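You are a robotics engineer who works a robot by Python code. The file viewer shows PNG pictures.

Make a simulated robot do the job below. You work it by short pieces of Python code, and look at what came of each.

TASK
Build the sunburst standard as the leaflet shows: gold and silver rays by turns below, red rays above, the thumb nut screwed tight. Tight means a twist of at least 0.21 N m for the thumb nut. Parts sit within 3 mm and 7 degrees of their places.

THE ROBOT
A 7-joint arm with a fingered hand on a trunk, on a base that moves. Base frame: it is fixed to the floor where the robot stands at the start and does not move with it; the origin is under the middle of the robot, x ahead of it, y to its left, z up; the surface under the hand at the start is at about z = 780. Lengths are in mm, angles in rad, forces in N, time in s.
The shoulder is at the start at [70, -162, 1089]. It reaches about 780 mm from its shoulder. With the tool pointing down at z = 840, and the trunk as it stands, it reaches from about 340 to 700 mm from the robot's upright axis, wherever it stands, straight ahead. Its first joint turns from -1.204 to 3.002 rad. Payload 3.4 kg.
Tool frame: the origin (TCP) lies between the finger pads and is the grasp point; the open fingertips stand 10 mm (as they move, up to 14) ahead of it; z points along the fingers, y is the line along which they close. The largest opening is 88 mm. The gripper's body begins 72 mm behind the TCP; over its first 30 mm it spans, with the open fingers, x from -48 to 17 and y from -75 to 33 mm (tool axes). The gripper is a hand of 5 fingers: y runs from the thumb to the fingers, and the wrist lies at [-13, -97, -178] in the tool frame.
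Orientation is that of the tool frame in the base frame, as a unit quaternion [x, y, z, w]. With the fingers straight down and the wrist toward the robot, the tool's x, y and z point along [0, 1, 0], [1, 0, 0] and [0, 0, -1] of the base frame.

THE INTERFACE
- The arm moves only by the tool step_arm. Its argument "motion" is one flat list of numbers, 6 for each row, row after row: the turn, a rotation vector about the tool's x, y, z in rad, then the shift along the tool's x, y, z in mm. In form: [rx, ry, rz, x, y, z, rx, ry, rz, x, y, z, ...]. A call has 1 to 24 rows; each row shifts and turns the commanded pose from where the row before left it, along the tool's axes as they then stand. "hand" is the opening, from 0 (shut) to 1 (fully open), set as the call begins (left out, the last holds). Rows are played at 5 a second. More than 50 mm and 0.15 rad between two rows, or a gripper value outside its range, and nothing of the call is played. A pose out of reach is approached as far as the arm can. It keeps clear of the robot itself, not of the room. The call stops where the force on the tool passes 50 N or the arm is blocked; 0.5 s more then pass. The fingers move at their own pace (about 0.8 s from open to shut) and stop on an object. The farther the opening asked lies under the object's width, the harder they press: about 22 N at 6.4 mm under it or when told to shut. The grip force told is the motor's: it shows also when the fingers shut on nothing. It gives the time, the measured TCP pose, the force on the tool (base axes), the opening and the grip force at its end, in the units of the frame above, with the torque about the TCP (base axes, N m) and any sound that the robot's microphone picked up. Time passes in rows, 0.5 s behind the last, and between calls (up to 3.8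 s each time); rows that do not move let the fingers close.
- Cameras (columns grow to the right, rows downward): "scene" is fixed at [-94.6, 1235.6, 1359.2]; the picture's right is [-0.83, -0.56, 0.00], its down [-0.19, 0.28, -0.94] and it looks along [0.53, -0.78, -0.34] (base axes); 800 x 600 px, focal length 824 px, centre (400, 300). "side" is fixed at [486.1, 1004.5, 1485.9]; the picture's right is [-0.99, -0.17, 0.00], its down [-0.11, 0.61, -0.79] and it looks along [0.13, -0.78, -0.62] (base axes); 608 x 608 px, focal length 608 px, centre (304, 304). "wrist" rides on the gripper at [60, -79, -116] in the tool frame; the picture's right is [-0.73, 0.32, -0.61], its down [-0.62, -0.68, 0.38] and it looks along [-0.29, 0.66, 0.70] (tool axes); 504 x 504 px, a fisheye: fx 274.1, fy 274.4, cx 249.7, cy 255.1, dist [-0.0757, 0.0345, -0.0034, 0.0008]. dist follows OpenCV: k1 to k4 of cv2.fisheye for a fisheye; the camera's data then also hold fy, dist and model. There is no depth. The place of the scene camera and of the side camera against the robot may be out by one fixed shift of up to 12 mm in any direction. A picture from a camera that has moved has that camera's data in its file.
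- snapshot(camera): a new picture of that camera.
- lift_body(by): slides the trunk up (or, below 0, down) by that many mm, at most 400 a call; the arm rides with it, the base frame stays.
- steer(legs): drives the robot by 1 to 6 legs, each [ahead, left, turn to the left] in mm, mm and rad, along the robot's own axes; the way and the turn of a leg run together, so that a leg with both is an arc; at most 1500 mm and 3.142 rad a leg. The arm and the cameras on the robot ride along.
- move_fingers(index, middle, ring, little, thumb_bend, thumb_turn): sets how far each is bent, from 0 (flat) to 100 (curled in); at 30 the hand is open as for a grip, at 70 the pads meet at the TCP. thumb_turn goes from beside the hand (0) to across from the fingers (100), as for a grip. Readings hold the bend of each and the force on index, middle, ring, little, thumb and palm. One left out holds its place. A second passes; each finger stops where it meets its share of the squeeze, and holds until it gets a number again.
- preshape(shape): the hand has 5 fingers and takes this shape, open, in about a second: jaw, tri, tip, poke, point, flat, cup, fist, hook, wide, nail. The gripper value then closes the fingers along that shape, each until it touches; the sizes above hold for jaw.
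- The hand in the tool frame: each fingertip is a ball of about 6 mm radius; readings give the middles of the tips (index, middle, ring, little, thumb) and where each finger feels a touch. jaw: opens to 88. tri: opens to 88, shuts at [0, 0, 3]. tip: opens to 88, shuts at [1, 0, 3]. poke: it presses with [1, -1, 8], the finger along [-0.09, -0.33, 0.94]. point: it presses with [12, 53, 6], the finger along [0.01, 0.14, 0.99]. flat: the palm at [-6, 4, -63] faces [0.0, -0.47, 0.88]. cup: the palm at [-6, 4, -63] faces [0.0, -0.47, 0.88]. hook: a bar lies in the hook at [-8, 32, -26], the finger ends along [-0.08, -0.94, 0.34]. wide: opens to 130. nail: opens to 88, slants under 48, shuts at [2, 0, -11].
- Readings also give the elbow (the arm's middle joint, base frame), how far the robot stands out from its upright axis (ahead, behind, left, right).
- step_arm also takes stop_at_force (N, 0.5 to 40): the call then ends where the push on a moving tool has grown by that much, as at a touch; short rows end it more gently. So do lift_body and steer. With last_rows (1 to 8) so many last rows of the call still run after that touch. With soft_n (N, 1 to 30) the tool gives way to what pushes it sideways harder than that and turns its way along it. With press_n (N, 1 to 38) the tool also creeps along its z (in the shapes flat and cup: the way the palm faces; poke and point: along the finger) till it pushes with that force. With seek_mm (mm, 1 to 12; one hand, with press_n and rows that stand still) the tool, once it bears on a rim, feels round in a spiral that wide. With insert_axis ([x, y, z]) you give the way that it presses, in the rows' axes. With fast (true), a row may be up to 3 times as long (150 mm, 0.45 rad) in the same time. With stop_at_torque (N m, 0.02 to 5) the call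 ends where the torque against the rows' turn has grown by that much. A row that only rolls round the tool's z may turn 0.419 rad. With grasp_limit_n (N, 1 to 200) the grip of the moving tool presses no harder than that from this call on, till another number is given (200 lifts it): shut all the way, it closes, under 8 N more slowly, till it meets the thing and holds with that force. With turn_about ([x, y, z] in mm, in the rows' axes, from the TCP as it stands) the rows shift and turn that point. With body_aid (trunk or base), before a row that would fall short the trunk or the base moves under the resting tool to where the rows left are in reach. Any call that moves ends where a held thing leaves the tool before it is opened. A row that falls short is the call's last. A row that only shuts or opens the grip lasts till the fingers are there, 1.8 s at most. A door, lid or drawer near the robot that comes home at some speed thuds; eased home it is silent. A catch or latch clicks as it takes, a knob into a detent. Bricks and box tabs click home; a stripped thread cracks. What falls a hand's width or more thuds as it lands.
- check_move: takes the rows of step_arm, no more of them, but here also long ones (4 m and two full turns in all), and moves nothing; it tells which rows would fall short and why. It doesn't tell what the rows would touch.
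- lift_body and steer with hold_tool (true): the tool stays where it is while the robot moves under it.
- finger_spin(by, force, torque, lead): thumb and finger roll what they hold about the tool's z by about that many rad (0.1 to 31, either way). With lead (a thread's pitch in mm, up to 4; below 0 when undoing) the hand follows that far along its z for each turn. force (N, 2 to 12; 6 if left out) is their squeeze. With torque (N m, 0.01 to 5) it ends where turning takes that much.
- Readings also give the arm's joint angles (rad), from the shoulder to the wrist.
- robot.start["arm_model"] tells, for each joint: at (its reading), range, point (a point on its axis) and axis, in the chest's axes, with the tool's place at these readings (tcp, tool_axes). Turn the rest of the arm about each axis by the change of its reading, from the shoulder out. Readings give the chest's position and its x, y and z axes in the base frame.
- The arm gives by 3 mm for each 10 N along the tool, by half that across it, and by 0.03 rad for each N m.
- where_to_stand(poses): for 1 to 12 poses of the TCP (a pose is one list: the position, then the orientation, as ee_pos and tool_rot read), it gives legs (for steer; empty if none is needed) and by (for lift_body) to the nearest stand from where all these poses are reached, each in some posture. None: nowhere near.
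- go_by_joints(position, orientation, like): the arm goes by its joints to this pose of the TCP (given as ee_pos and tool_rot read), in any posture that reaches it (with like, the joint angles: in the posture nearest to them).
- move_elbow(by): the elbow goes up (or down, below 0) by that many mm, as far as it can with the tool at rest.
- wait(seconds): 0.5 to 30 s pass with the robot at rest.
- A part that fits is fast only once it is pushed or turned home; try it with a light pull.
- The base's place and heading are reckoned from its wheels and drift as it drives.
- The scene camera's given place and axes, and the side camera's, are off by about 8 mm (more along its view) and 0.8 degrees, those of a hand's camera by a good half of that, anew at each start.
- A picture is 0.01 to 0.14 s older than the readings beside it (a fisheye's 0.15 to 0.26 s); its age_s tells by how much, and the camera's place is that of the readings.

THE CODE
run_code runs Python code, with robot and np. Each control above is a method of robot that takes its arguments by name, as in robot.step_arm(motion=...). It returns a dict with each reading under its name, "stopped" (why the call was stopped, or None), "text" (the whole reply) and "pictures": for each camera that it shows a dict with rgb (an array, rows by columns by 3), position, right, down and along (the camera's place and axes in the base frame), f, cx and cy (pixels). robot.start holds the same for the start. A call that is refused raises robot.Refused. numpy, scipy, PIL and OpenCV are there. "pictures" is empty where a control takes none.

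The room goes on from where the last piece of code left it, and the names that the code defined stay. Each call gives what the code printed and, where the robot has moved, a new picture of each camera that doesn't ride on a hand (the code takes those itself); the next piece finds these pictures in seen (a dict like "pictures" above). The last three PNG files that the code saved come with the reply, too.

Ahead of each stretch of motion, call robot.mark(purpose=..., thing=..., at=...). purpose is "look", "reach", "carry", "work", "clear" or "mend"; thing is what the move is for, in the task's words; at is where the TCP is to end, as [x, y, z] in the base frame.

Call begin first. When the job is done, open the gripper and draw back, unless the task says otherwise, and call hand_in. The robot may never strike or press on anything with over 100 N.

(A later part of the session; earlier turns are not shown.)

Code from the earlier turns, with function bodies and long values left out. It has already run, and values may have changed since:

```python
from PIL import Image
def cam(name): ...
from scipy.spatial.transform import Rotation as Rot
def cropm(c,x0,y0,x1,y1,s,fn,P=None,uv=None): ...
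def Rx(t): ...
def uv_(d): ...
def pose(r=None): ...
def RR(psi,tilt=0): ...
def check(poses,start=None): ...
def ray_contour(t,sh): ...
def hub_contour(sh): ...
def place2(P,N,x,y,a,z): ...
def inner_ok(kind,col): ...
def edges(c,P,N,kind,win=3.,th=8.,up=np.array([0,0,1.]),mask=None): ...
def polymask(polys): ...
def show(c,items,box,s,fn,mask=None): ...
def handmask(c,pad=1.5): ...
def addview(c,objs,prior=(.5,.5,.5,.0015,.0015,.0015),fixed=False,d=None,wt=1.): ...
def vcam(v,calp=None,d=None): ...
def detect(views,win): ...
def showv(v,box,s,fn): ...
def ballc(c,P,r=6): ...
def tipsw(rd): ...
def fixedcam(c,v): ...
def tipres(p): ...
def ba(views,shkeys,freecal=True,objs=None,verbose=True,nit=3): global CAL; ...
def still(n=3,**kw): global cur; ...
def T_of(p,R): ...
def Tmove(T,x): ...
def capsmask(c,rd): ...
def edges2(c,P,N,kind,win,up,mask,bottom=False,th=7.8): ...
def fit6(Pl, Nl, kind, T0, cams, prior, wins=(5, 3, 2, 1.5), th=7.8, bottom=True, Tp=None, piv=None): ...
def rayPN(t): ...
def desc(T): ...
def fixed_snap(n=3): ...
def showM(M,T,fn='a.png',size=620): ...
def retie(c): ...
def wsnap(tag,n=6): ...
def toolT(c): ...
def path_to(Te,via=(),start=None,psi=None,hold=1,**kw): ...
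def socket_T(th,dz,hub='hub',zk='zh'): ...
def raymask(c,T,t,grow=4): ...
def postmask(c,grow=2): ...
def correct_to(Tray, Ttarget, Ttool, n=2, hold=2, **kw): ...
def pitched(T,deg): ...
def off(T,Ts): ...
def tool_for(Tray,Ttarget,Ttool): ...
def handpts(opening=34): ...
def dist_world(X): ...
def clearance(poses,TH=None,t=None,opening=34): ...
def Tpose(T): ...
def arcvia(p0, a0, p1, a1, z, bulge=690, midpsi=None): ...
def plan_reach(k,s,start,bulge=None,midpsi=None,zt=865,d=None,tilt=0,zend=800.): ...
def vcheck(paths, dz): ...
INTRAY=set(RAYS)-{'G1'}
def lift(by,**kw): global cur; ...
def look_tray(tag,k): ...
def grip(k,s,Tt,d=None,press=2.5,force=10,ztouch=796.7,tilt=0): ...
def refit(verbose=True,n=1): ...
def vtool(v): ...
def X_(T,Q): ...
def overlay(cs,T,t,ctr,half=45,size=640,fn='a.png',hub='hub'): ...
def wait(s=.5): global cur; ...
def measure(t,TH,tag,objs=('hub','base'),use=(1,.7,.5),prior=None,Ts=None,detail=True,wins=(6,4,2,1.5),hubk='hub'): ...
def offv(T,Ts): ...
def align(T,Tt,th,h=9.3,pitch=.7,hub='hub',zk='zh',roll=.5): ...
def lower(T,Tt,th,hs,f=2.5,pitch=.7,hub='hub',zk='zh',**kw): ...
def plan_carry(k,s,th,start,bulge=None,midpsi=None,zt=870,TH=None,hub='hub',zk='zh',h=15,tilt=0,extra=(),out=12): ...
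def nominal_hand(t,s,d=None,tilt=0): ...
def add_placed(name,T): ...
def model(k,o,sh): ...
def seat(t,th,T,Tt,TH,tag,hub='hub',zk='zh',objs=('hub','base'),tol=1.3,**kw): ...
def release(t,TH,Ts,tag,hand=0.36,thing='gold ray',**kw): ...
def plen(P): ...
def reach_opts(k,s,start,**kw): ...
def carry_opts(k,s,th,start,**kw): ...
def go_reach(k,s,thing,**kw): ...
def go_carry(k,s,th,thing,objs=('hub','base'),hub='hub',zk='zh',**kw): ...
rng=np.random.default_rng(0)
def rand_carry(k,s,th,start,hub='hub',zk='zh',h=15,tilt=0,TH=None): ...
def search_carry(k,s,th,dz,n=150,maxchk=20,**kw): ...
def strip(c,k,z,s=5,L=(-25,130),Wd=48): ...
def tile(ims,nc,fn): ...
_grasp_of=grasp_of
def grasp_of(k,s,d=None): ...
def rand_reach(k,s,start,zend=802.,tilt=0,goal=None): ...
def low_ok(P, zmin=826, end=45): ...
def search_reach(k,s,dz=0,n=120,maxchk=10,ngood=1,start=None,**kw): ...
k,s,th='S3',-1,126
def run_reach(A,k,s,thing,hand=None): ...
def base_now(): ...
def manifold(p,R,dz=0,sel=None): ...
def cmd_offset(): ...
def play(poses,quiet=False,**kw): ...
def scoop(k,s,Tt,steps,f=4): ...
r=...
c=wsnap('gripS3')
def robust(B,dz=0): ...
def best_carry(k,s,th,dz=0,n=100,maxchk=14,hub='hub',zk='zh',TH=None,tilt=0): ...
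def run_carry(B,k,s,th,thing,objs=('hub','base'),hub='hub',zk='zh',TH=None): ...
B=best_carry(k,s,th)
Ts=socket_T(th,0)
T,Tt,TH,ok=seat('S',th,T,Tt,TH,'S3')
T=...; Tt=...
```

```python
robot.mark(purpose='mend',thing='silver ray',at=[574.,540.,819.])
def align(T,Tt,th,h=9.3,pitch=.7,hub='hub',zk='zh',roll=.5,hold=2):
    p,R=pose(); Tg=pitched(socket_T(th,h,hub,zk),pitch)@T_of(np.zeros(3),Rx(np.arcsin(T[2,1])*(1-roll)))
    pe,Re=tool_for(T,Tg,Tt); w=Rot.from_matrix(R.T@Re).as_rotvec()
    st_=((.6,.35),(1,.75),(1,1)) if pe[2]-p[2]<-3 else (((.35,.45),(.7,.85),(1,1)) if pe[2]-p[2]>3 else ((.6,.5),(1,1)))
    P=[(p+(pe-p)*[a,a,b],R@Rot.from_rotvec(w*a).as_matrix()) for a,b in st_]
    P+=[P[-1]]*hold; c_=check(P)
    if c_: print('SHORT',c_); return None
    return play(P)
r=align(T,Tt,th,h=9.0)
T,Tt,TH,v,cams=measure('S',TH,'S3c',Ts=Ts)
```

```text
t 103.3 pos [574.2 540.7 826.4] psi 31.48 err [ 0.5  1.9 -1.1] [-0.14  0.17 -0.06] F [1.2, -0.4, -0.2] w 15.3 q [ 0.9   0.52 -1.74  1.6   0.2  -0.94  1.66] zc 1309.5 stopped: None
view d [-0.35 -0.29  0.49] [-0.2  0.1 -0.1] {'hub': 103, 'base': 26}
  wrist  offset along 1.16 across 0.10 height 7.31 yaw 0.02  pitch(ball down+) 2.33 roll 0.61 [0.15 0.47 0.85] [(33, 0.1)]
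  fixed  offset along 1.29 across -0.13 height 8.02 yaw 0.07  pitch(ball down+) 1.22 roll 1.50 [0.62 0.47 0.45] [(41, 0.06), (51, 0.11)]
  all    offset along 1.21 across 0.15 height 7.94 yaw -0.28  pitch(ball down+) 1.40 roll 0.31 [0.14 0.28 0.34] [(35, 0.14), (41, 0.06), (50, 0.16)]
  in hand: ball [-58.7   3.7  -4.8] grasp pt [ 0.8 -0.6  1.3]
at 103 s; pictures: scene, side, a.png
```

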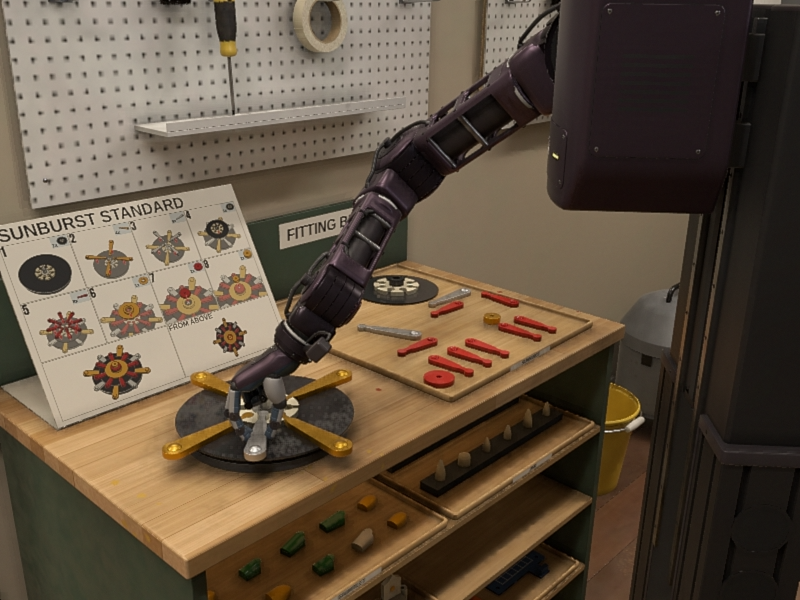

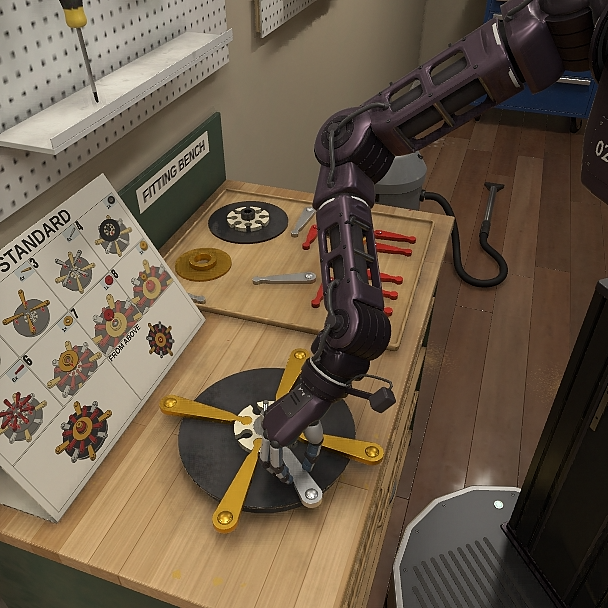

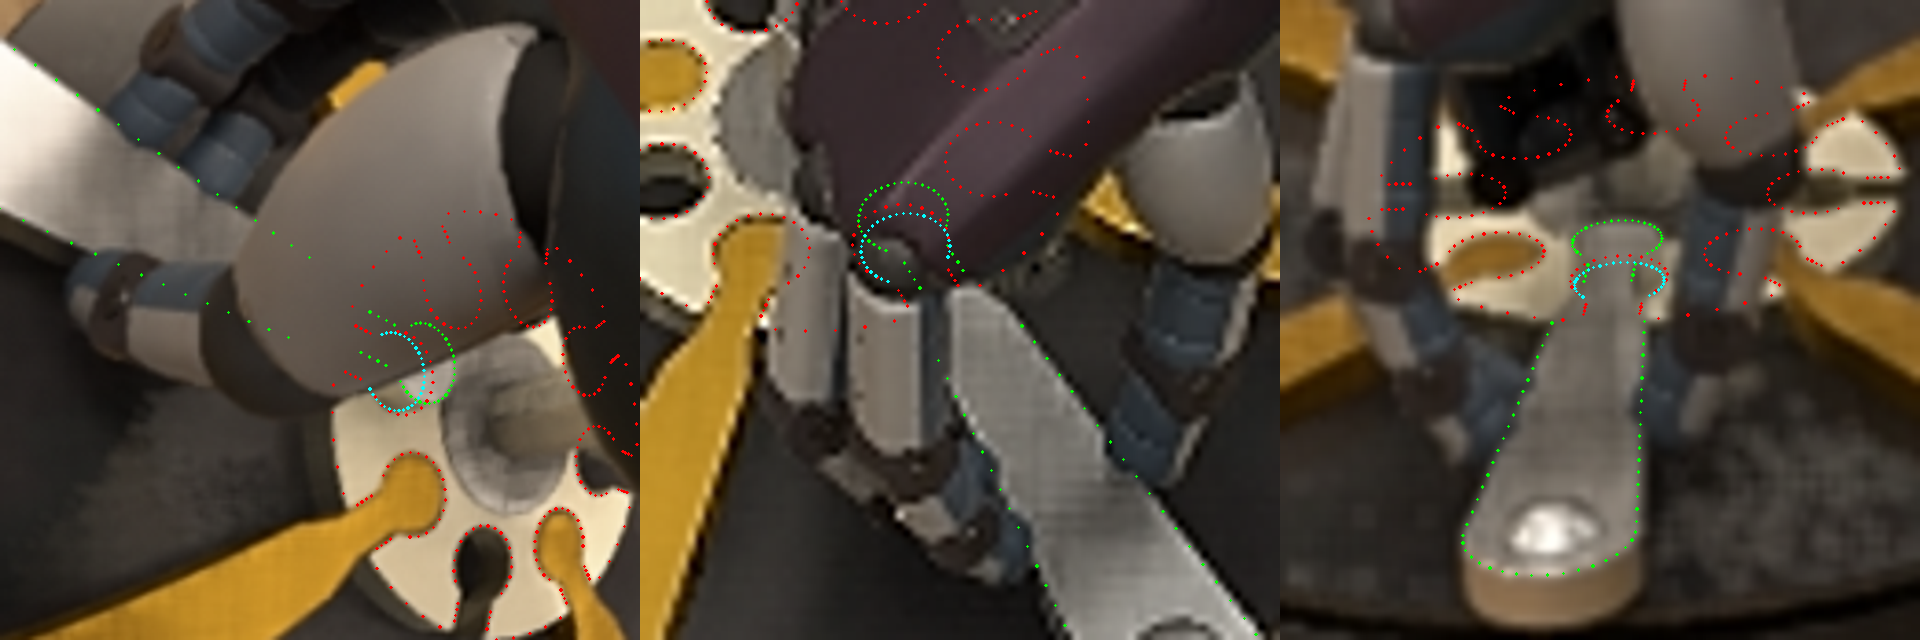

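```python
def nudge(T,Tt,th,steps,hub='hub',zk='zh',hold=2,f=2.5):
    # steps: (along, across, height) of the ball end; the ray keeps its tilt
    Ts=socket_T(th,0,hub,zk); p,R=pose(); o=offv(T,Ts)
    P=[(p+Ts[:3,:3]@(np.array(x)-o),R) for x in steps]; P+=[P[-1]]*hold
    return play(P,stop_at_force=f)
r=nudge(T,Tt,th,[(.5,0,8.),(-.1,0,7.7),(-.1,0,6.5)])
T,Tt,TH,v,cams=measure('S',TH,'S3d',Ts=Ts)
```

```text
t 104.5 pos [574.2 538.8 826.8] psi 31.48 err [-0.9 -0.9  1.8] [0. 0. 0.] F [-1.5, 0.5, -0.2] w 15.2 q [ 0.9   0.53 -1.74  1.6   0.2  -0.93  1.66] zc 1309.5 stopped: None
view d [ 0.47  0.07 -0.58] [0.6 0.3 0.5] {'hub': 103, 'base': 22}
  wrist  offset along -0.19 across 1.17 height 3.39 yaw -0.99  pitch(ball down+) 5.03 roll -0.21 [0.13 0.48 0.82] [(33, 0.13)]
  fixed  offset along -0.43 across 0.46 height 2.54 yaw -0.31  pitch(ball down+) 5.13 roll 0.81 [0.64 0.44 0.46] [(39, 0.07), (54, 0.19)]
  all    offset along -0.11 across 0.70 height 2.69 yaw -0.68  pitch(ball down+) 5.44 roll 0.01 [0.13 0.36 0.38] [(32, 0.11), (42, 0.08), (52, 0.23)]
  in hand: ball [-59.    3.3  -0.2] grasp pt [ 0.8 -0.5  1.6]
at 105 s; pictures: scene, side, a.png
```

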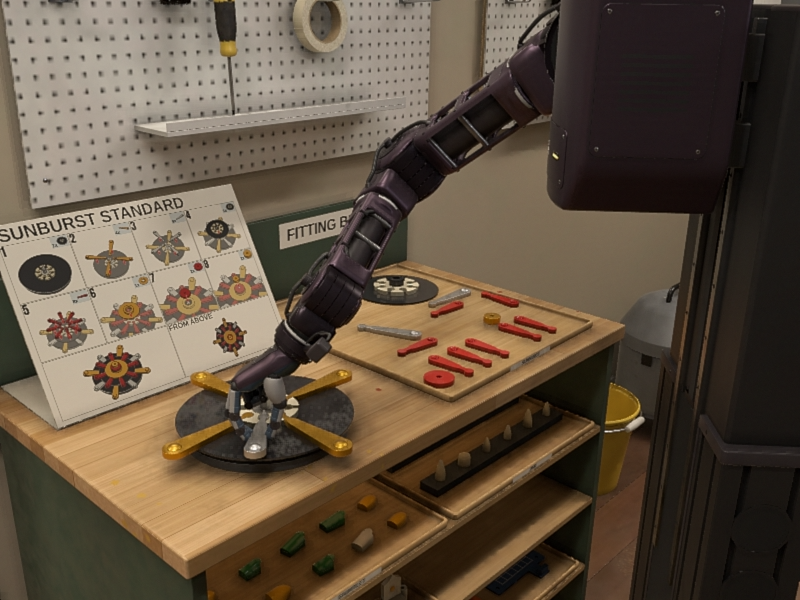

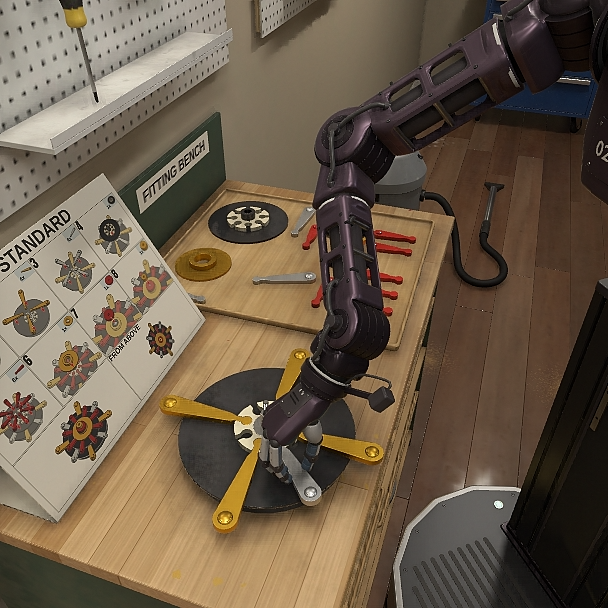

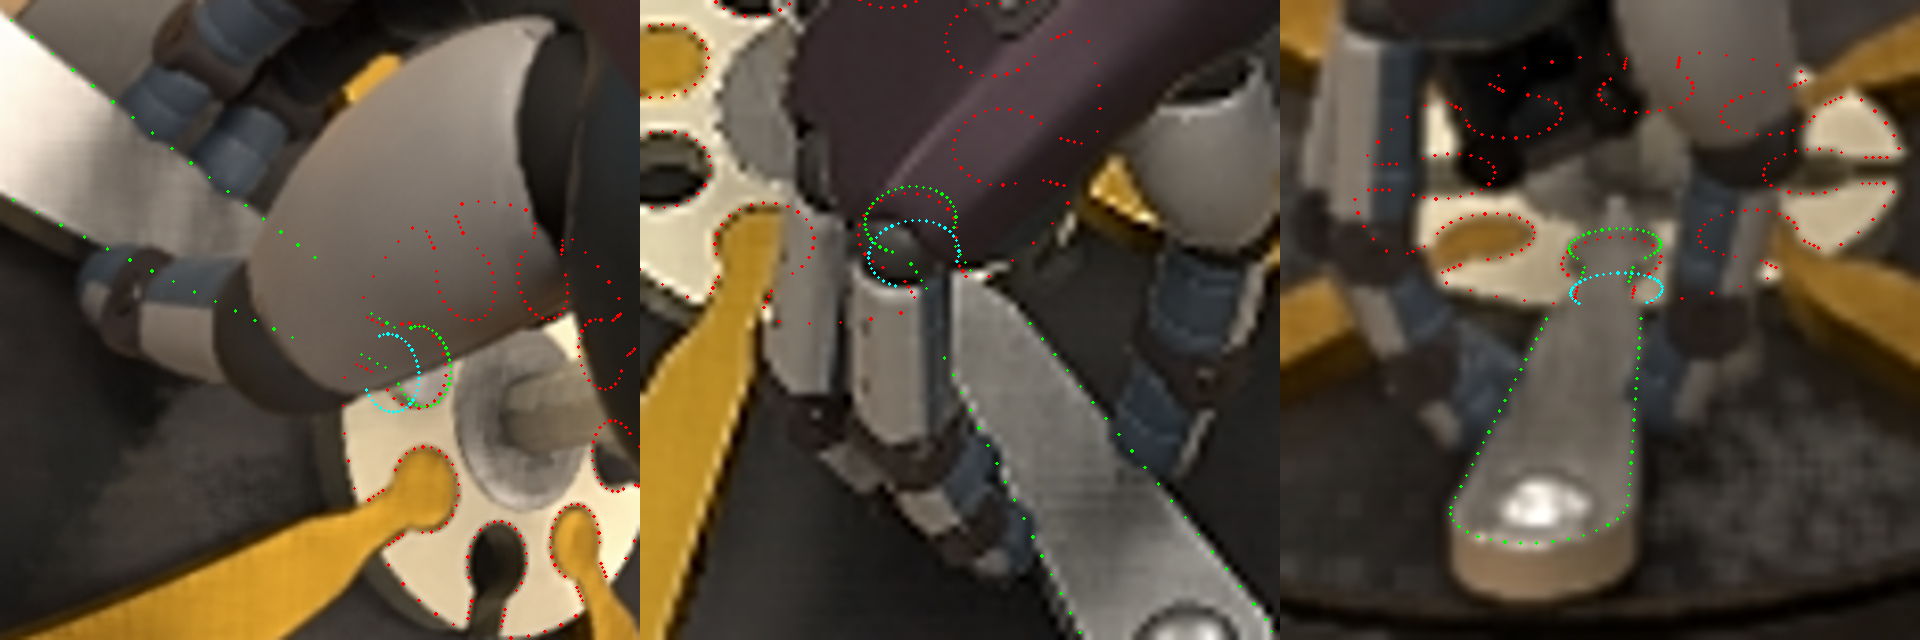

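```python
robot.mark(purpose='carry',thing='silver ray',at=[574.,539.,819.])
P=[tool_for(T,pitched(socket_T(th,h),pt)@T_of([-.1,.4,0],Rx(np.arcsin(T[2,1]))),Tt) for h,pt in ((2.,3.8),(1.2,2.),(0.3,.7))]
r=play(P+[P[-1]],stop_at_force=2.5)
T,Tt,TH,v,cams=measure('S',TH,'S3e',Ts=Ts)
if offv(T,Ts)[2]<3.5:
    T,Tt,TH2,v,cams=release('S',TH,Ts,'relS3',hand=0.34,thing='silver ray'); add_placed('pS126',T)
```

```text
t 105.7 pos [574.7 538.6 818.5] psi 31.95 err [ 1.1 -0.3 -1. ] [-0.16 -0.28 -0.15] F [-0.4, -0.3, 0.0] w 15.3 q [ 0.9   0.48 -1.76  1.57  0.19 -1.    1.63] zc 1309.5 stopped: None
view d [ 0.44  0.14 -0.79] [1.5 0.9 0.5] {'hub': 107, 'base': 29}
  wrist  offset along -1.06 across -0.21 height -0.57 yaw 0.00  pitch(ball down+) 0.25 roll 0.19 [0.15 1.32 1.58] [(32, 0.1)]
  fixed  offset along -0.52 across -0.43 height 0.81 yaw 0.77  pitch(ball down+) 0.08 roll 1.74 [0.59 0.41 0.5 ] [(39, 0.06), (60, 0.18)]
  all    offset along -0.94 across -0.11 height 0.86 yaw 0.36  pitch(ball down+) 0.06 roll 1.42 [0.13 0.3  0.41] [(33, 0.09), (39, 0.11), (60, 0.22)]
  in hand: ball [-59.1   3.2  -2. ] grasp pt [ 0.6 -1.1  0.4]
t 107.3 [574.6, 538.7, 818.4] F [0.0, -0.5, -0.2] M [-0.02, -0.03, -0.02] w 29.6 grip 0.1 [0.0, 0.0, 0.1, 0.0, 0.0, 0.0] tips [[6.8, 21.3, 4.1], [-6.8, 20.6, 3.2], [0.0, -22.4, 2.5]] touch None None {'mean force': [-0.22, -0.19, 0.06]}
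view d [-0.2   0.25 -0.31] [-0.1  0.   0.3] {'hub': 107, 'base': 26}
  wrist  offset along -0.54 across 0.09 height 0.97 yaw 1.19  pitch(ball down+) 0.36 roll 1.02 [0.14 0.39 0.61] [(42, 0.11)]
  fixed  offset along -0.28 across -0.68 height 2.41 yaw 1.28  pitch(ball down+) -1.60 roll 0.45 [0.57 0.39 0.48] [(51, 0.05), (79, 0.13)]
  all    offset along -0.60 across 0.12 height 1.30 yaw 0.61  pitch(ball down+) -0.94 roll -0.37 [0.13 0.27 0.44] [(43, 0.12), (51, 0.11), (83, 0.26)]
  in hand: ball [-59.2   3.5  -1.9] grasp pt [ 0.6 -1.1  1.5]
at 107 s; pictures: scene, side, a.png
```

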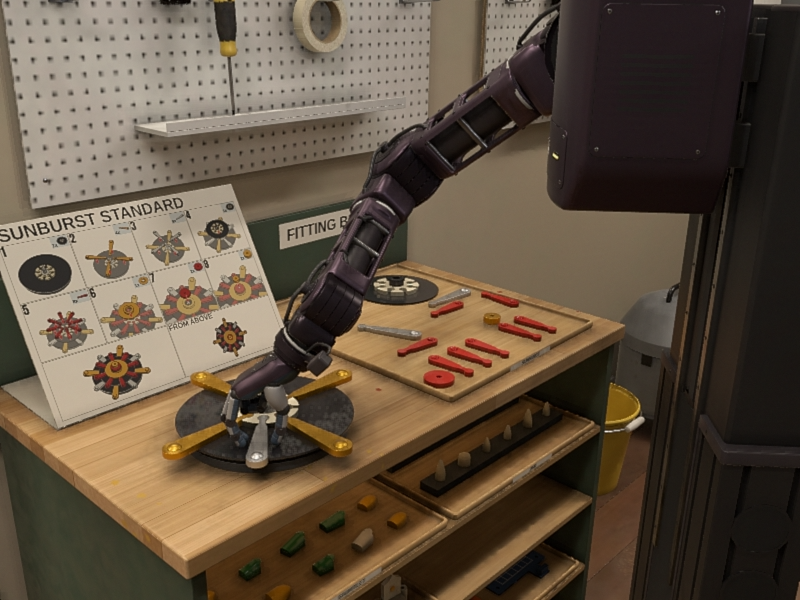

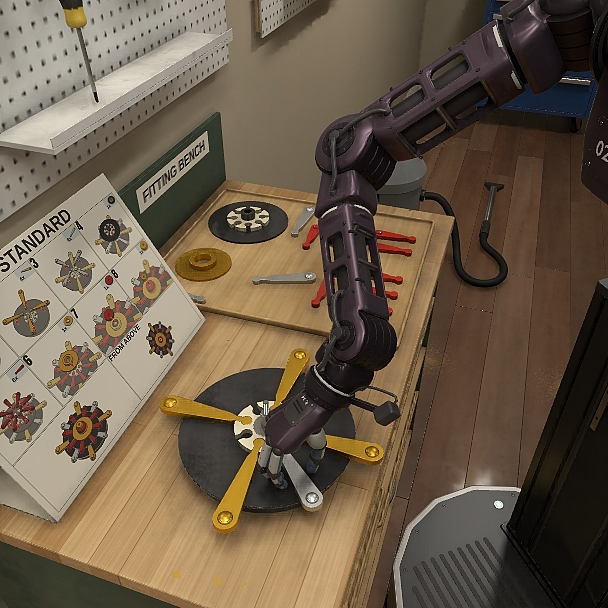

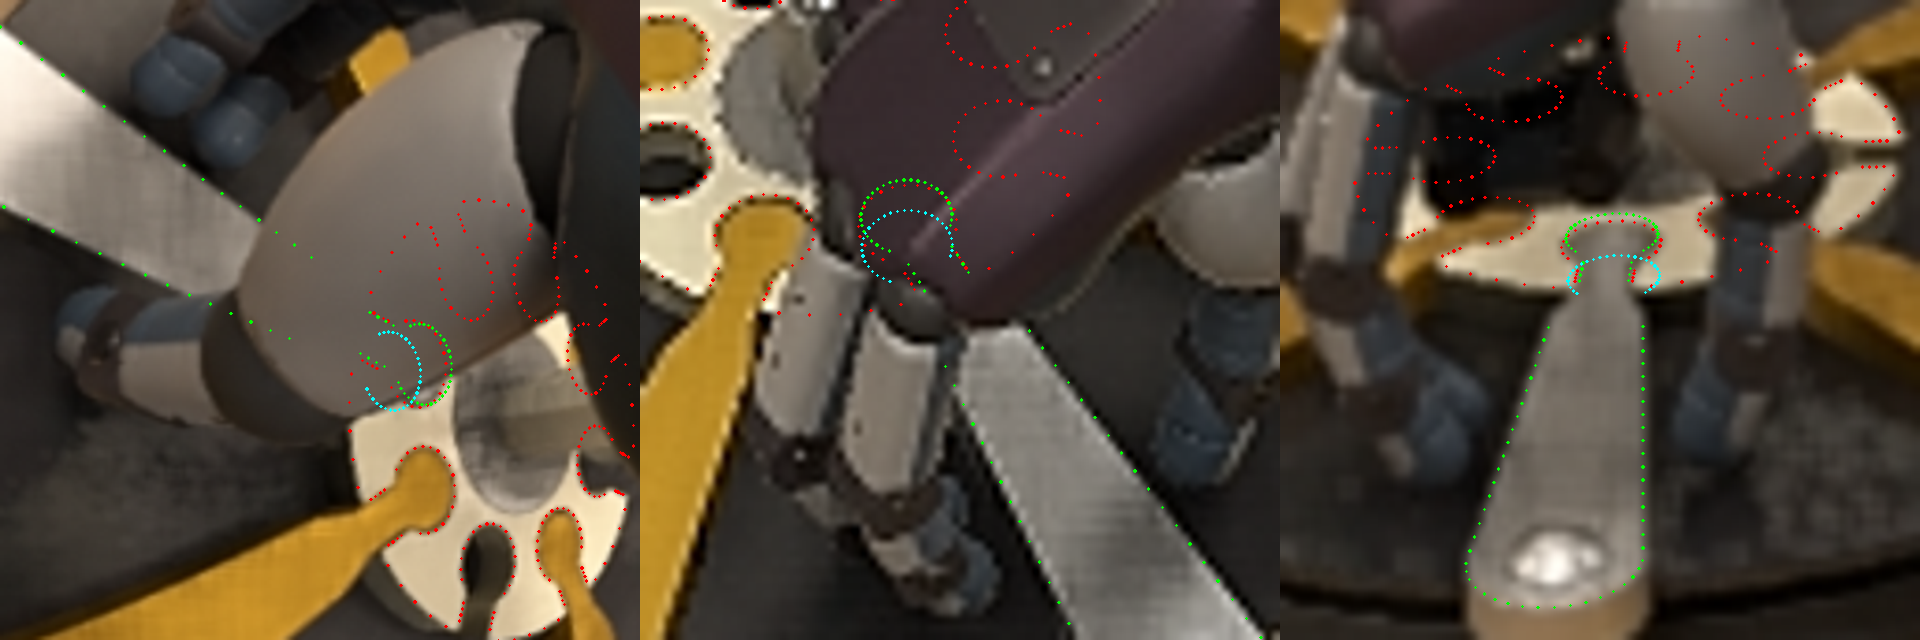

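```python
def best_reach(k,s,dz=0,zend=802.,n=120,maxchk=12,then=None,start=None,**kw):
    p,R=pose(); st_=start or (p+[0,0,dz],R); C=[]
    for i in range(n):
        A,via=rand_reach(k,s,st_,zend=zend,**kw)
        if zend>845:
            via[-1]=(via[-1][0],via[-1][1],zend+rng.uniform(0,10))+tuple(via[-1][3:]); via[-2]=tuple(via[-2][:2])+(rng.uniform(880,zend+10),)+tuple(via[-2][3:]) if len(via)>2 or st_[0][2]>=850 else via[-2]
            A=path_to(T_of(A[-1][0],A[-1][1]),via[:-1],st_,psi=via[-1][3],hold=0)
        if low_ok([st_]+A): C.append((len(A)+plen(A)/100,via,A))
    C.sort(key=lambda x:x[0]); m=0
    for sc,via,A in C:
        cl=clearance([st_]+A)
        if min(cl.values())<min(14,min(clearance([st_,st_]).values())-1): continue
        c_=robust(A,dz); m+=1; print('reach',dz,round(sc,1),np.round(via)[:,:4].tolist(),cl['post'],c_)
        if not c_: return A
        if m>=maxchk: break
k,s,th='S1',-1,216; DZ=-110
A=best_reach(k,s,0,zend=806-DZ)
if A:
    g,a=grasp_of(k,s); st_=(np.r_[g,797.],RR(a))
    for sc2,par2,B in carry_opts(k,s,th,st_)[:3]:
        Bs=[(p-[0,0,DZ],R) for p,R in [st_]+B]; print('   carry',par2,round(sc2,1),vcheck([A,Bs],0)[:90])
```

```text
reach 0 18.9 [[575.0, 539.0, 906.0, 32.0], [670.0, 230.0, 886.0, 81.0], [662.0, 84.0, 926.0, 99.0]] 15 
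   carry (None, None, 870) 17.8 
   carry (640, None, 870) 19.0 
   carry (690, None, 870) 19.2
at 107 s; pictures: scene, side
```

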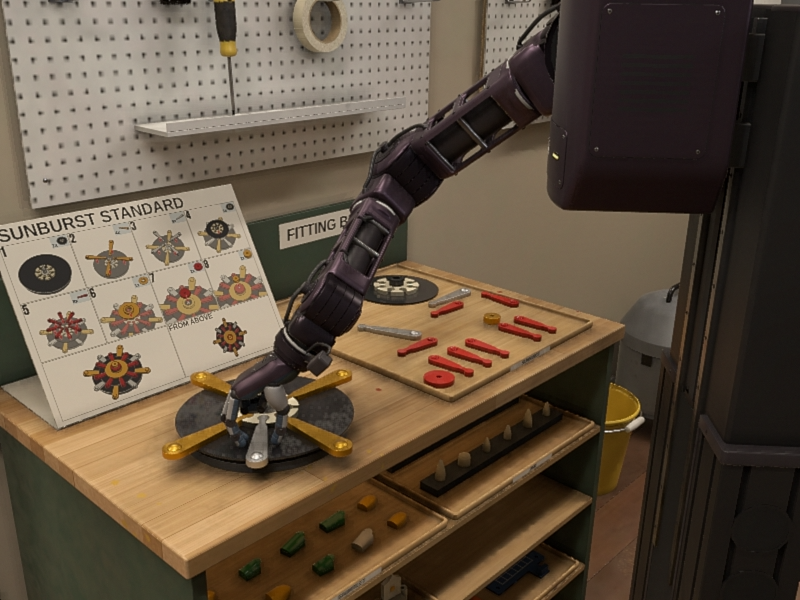

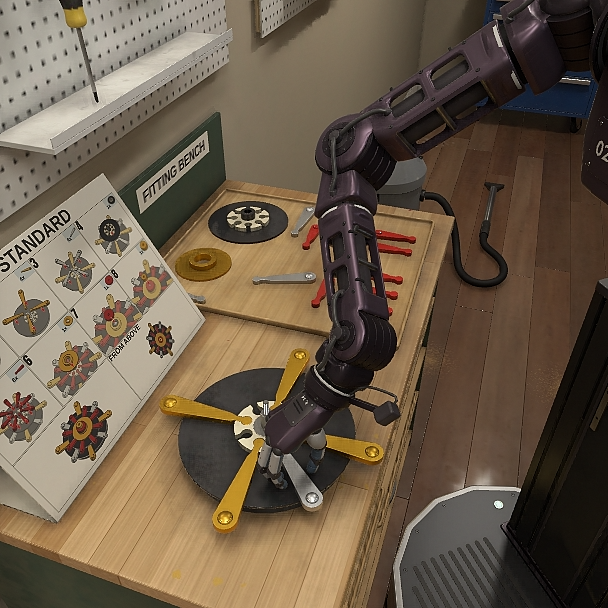

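```python
def run_reach_trunk(A,k,s,thing,zgoal=808,goal=None):
    g,a=goal or grasp_of(k,s); robot.mark(purpose='reach',thing=thing,at=[float(g[0]),float(g[1]),797.])
    r=play(A); assert not r['stopped'] and not r.get('short'); print('elbow',r['elbow'])
    by=zgoal-r['ee_pos'][2]; assert r['elbow'][2]+by>900
    lift(float(by)); wait(.5)
    v,Tt=look_tray('at'+k,k); print(Tt[:3,3].round(1),np.round(g,1),round(a,1)); return v,Tt
v,Tt=run_reach_trunk(A,k,s,'silver ray')
cropm(cam('side'),200,380,340,500,7,'b.png')
```

```text
t 111.1 pos [662.6  83.2 915.7] psi 98.83 err [ 0.4 -0.6 -0.3] [ 0.37 -0.32  0.3 ] F [0.1, -0.5, -0.9] w 29.6 q [ 1.23  1.39 -2.12  1.06 -0.33  1.04  0.94] zc 1308.9 stopped: None
elbow [493.5, 15.5, 1269.1]
lift [662.7, 84.0, 805.3] [146.5, 345.2, 1205.1] None
t 113.5 [663.0, 83.9, 805.6] w 29.6 [0.1, 0.0, 0.0, 0.0, 0.0, 0.1] [[6.8, 21.3, 4.1], [-6.8, 20.6, 3.2], [0.1, -21.6, 3.1]] None [-0.07, -0.01, -0.13]
view d [-0.45 -0.61 -0.02] [ 1.1  2.6 -1.6] {'S1': 43, 'R7': 24, 'R3': 26, 'R2': 47, 'R1': 54, 'R6': 37, 'cap': 54}
[662.4  83.3 805.5] [662.2  83.8] 98.5
at 114 s; pictures: scene, side, a.png, b.png
```

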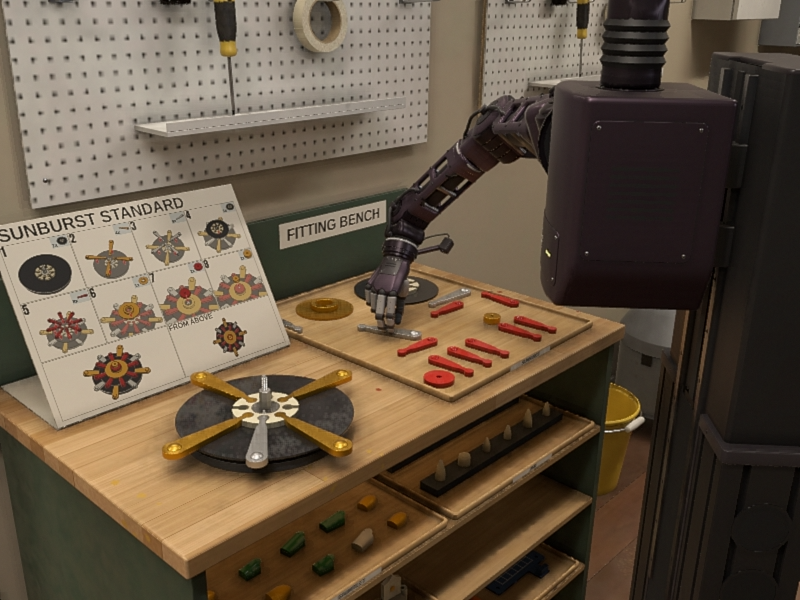

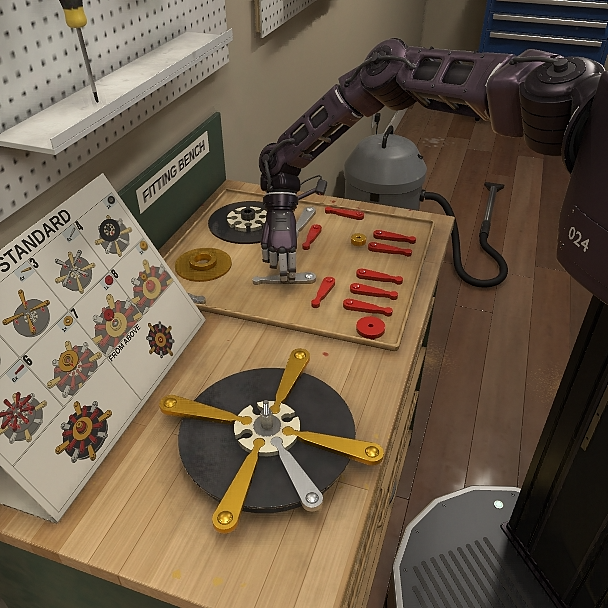

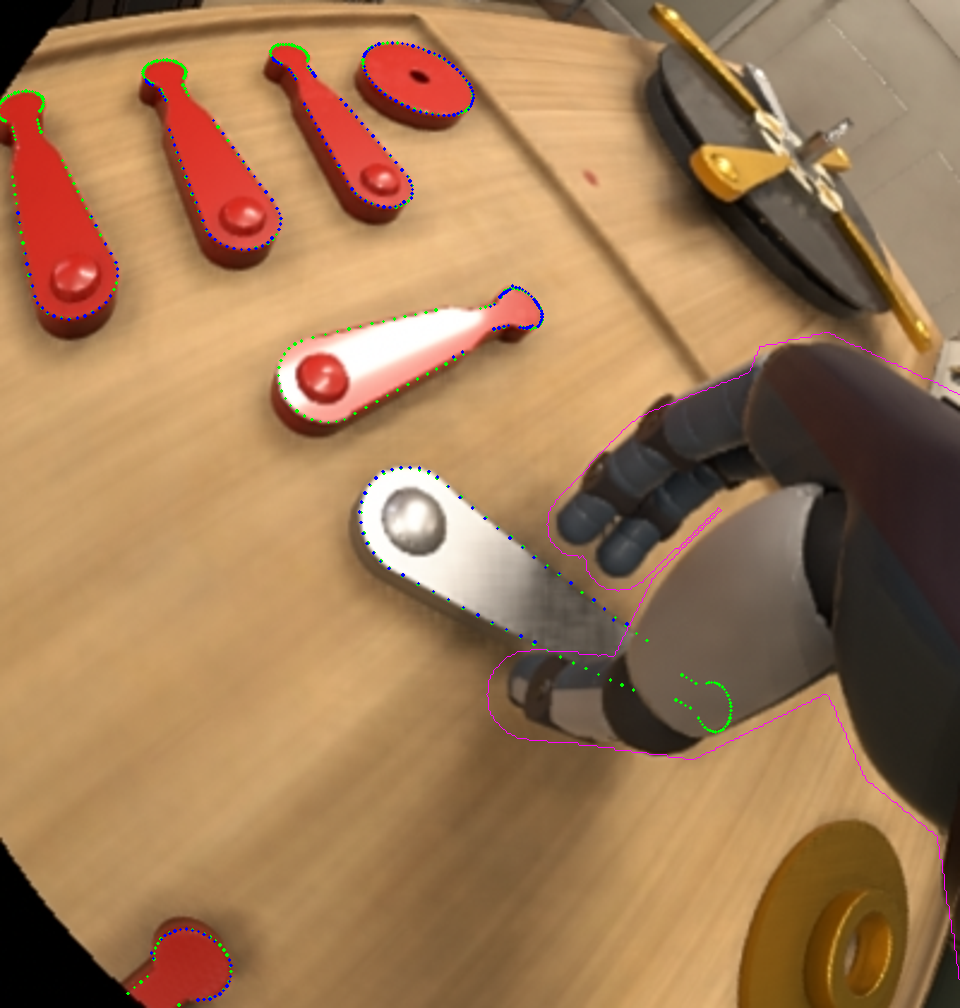

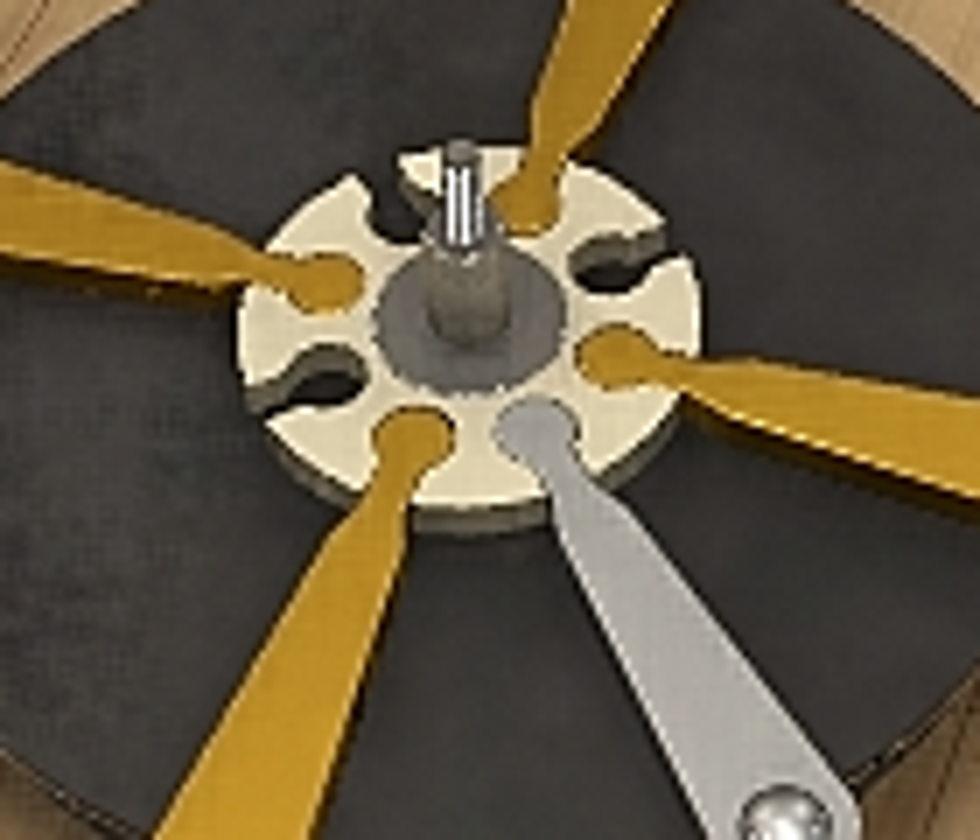

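```python
plan_carry.__defaults__=tuple(17 if x==15 else x for x in plan_carry.__defaults__); rand_carry.__defaults__=tuple(17 if x==15 else x for x in rand_carry.__defaults__)
r=grip(k,s,Tt,ztouch=796.2)
assert 12<r['width']<24 and r['finger forces'][4]>6
Ts=socket_T(th,0); B=best_carry(k,s,th)
if B: T,Tt,TH,v,cams=run_carry(B,k,s,th,'silver ray')
```

```text
t 115.1 [663.2, 84.8, 796.4] F [0.8, 0.1, 0.5] M [0.0, -0.02, -0.01] w 29.6 grip 0.1 [0.0, 0.1, 0.0, 0.0, 0.1, 0.0] tips [[6.8, 21.3, 4.1], [-6.8, 20.6, 3.2], [0.1, -21.6, 3.1]] touch None None {'mean force': [0.06, 0.06, 0.23]}
t 116.9 [663.0, 84.4, 796.0] F [-1.2, -0.3, 1.7] M [0.0, -0.04, 0.03] w 15.9 grip 10.7 [5.1, 3.8, 0.1, 0.0, 10.5, 0.0] tips [[7.9, 12.8, 2.8], [-7.3, 14.0, 3.0], [0.3, -15.1, 1.8]] touch [[8.4, 9.3, 2.3], [-7.1, 8.7, 3.3], None, None, [1.0, -11.5, 3.3]] None {'mean force': [-0.14, -0.69, 2.05]}
carry 0 17.8 (None, None, 870) 14 
t 119.8 pos [554.3 413.6 831.6] psi 123.24 err [ 2.2 -0.5 -2.7] [-0.07  0.22 -0.09] F [0.2, 0.3, 0.2] w 15.8 q [ 1.4   0.95 -2.05  1.82 -1.13  0.59  1.95] zc 1204.9 stopped: None
[5.3, 3.7, 0.0, 0.1, 9.0, 0.0] [[7.8, 8.4, 2.6], [-6.9, 8.9, 2.9], None, None, [-0.1, -11.0, 1.7]] elbow [573.6, 127.2, 1159.5]
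view d [-0.58  0.88 -0.33] [0.2 1.2 0.7] {'hub': 118, 'base': 31}
  wrist  offset along -0.39 across -1.68 height 13.11 yaw 1.46 1 pitch(ball down+) 0.85 roll -1.06 [0.19 1.32 1.53] [(32, 0.08)]
  fixed  offset along -0.76 across -1.60 height 11.22 yaw 1.62 5 pitch(ball down+) 1.91 roll 3.47 [0.28 0.53 0.5 ] [(53, 0.21), (72, 0.18)]
  all    offset along -0.32 across -1.98 height 11.39 yaw 1.65 1 pitch(ball down+) 1.83 roll 0.45 [0.13 0.35 0.31] [(33, 0.26), (56, 0.22), (72, 0.29)]
  in hand: ball [-58.7   3.6   3.2] grasp pt [ 1.1 -0.8  1.6]
at 120 s; pictures: scene, side, a.png
```

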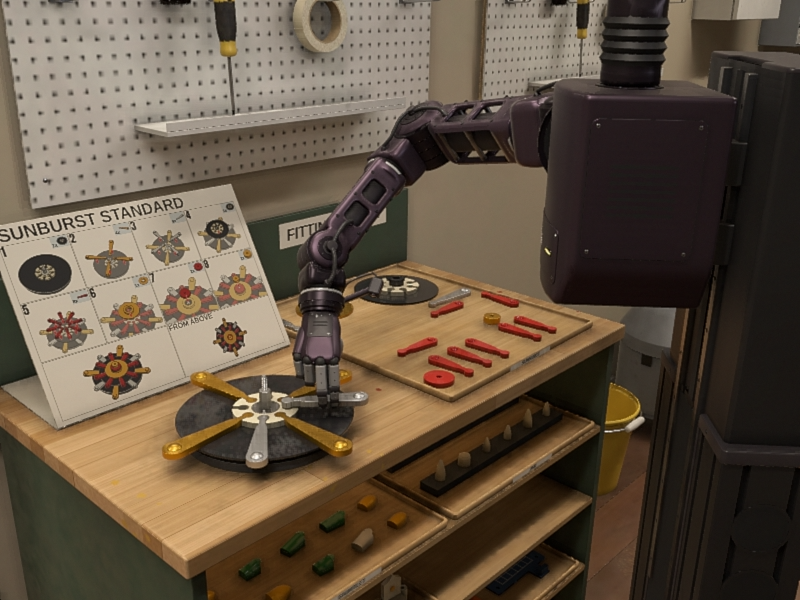

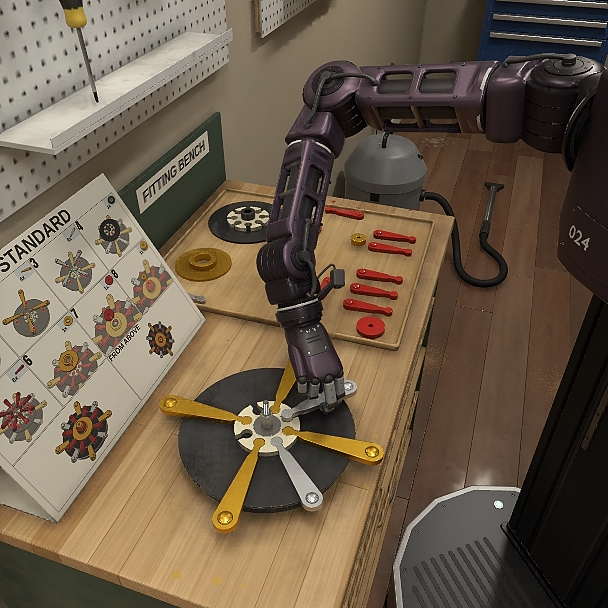

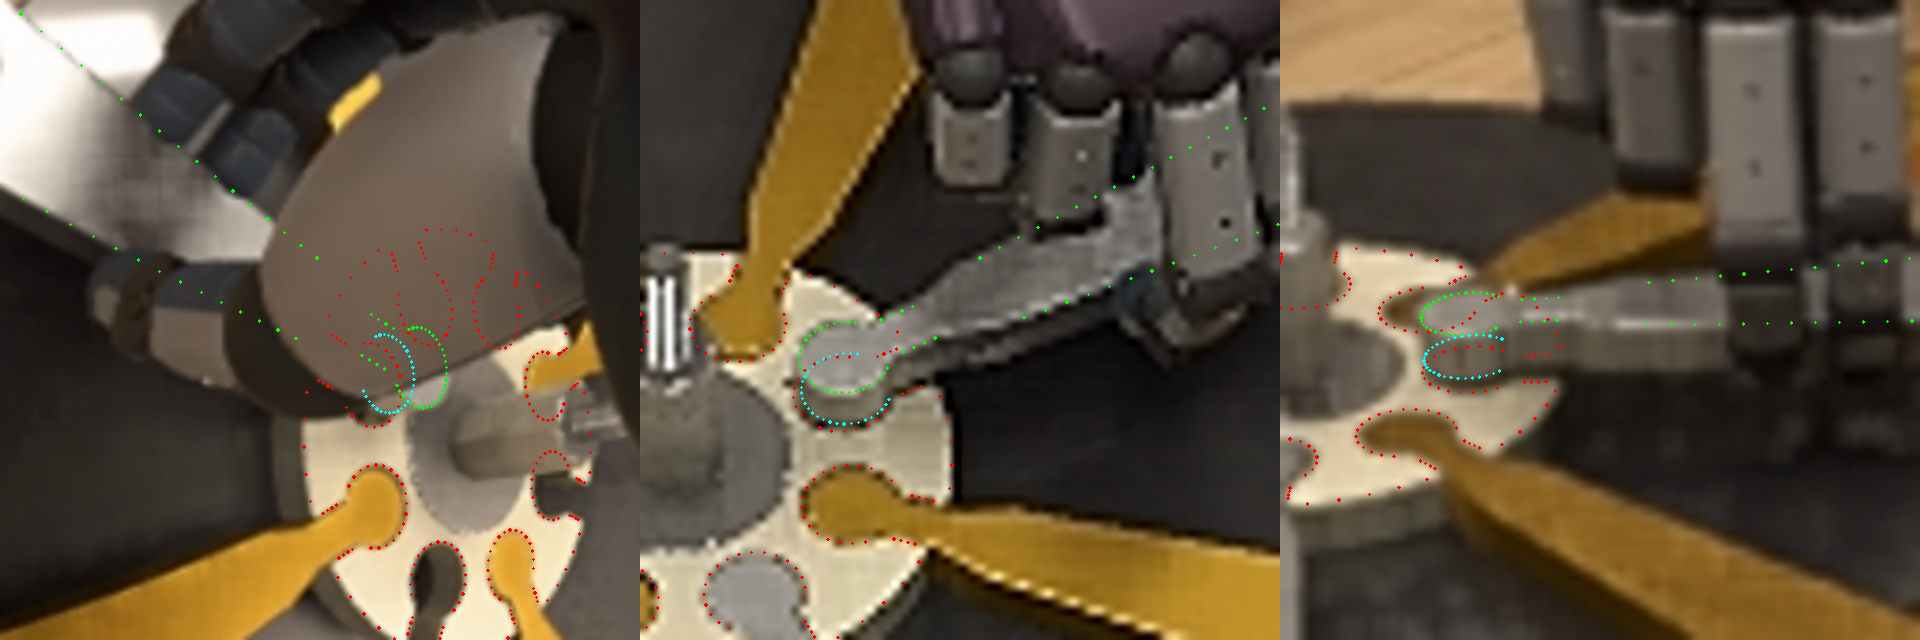

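```python
T,Tt,TH,ok=seat('S',th,T,Tt,TH,'S1'); print(ok)
if ok:
    T,Tt,TH2,v,cams=release('S',TH,Ts,'relS1',hand=0.34,thing='silver ray'); add_placed('pS216',T)
```

```text
t 120.9 pos [553.6 413.6 829.3] psi 121.44 err [-0.6  0.5  0.9] [-0.13 -0.08 -0.15] F [0.2, 0.4, -0.5] w 15.8 q [ 1.4   0.96 -2.07  1.84 -1.17  0.54  1.98] zc 1204.9 stopped: None
view d [-0.02  0.87 -0.69] [0.1 0.5 0.4] {'hub': 110, 'base': 31}
  wrist  offset along -0.29 across -0.56 height 9.88 yaw 0.13 4 pitch(ball down+) 0.73 roll -1.06 [0.2  1.25 1.51] [(33, 0.11)]
  fixed  offset along -0.39 across 0.98 height 9.70 yaw -0.14 0 pitch(ball down+) 0.65 roll 3.60 [0.27 0.53 0.51] [(55, 0.09), (73, 0.2)]
  all    offset along -0.24 across 0.58 height 10.02 yaw -0.36 3 pitch(ball down+) 0.70 roll 2.36 [0.14 0.39 0.37] [(33, 0.26), (56, 0.18), (72, 0.22)]
  in hand: ball [-58.7   2.8   3.2] grasp pt [ 1.1 -1.3  1.5]
t 122.5 pos [552.4 413.3 818.2] psi 122.05 err [-0.9 -0.3 -1.1] [-0.1   0.28  0.25] F [0.3, 0.7, 0.9] w 15.9 q [ 1.36  0.95 -2.06  1.8  -1.14  0.55  1.94] zc 1204.9 stopped: None
[5.7, 3.9, 0.0, 0.1, 9.5, 0.0] [[8.2, 8.8, 2.7], [-6.7, 8.6, 3.1], None, None, [1.4, -10.8, 2.8]]
view d [0.83 0.99 1.26] [ 1.3 -0.9 -0.2] {'hub': 108, 'base': 31}
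  wrist  offset along 0.18 across -0.06 height 0.72 yaw -0.47 4 pitch(ball down+) 1.03 roll -0.21 [0.21 1.31 1.57] [(33, 0.16)]
  fixed  offset along 0.31 across 1.36 height 0.15 yaw -1.14 0 pitch(ball down+) 0.64 roll 2.45 [0.3  0.56 0.56] [(55, 0.15), (58, 0.1)]
  all    offset along 0.22 across 0.88 height 0.67 yaw -1.23 9 pitch(ball down+) 0.58 roll 1.41 [0.13 0.39 0.38] [(33, 0.25), (55, 0.12), (63, 0.19)]
  in hand: ball [-58.4   1.9   3.1] grasp pt [ 1.5 -0.8  2. ]
True
t 124.0 [552.3, 413.2, 818.2] F [-0.4, -0.7, -0.6] M [0.01, -0.01, -0.02] w 29.3 grip 0.0 [0.0, 0.0, 0.1, 0.1, 0.0, 0.0] tips [[8.7, 20.2, 4.1], [-6.9, 20.4, 2.4], [1.3, -20.9, 2.8]] touch None None {'mean force': [-0.08, -0.16, -0.02]}
view d [0.77 0.79 0.17] [ 0.4 -0.2 -0.5] {'hub': 109, 'base': 30}
  wrist  offset along 0.55 across -0.04 height -0.33 yaw -0.14 1 pitch(ball down+) 0.42 roll -0.47 [0.19 1.07 1.45] [(42, 0.17)]
  fixed  offset along 0.25 across 1.58 height -0.68 yaw -1.03 0 pitch(ball down+) 0.40 roll 2.92 [0.35 0.62 0.65] [(53, 0.16), (48, 0.11)]
  all    offset along 0.51 across 0.60 height 0.43 yaw -0.62 9 pitch(ball down+) -0.19 roll -0.10 [0.12 0.26 0.27] [(40, 0.18), (53, 0.13), (48, 0.22)]
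  in hand: ball [-58.5   2.5   2. ] grasp pt [ 1.4 -0.9  1.8]
at 124 s; pictures: scene, side, a.png
```

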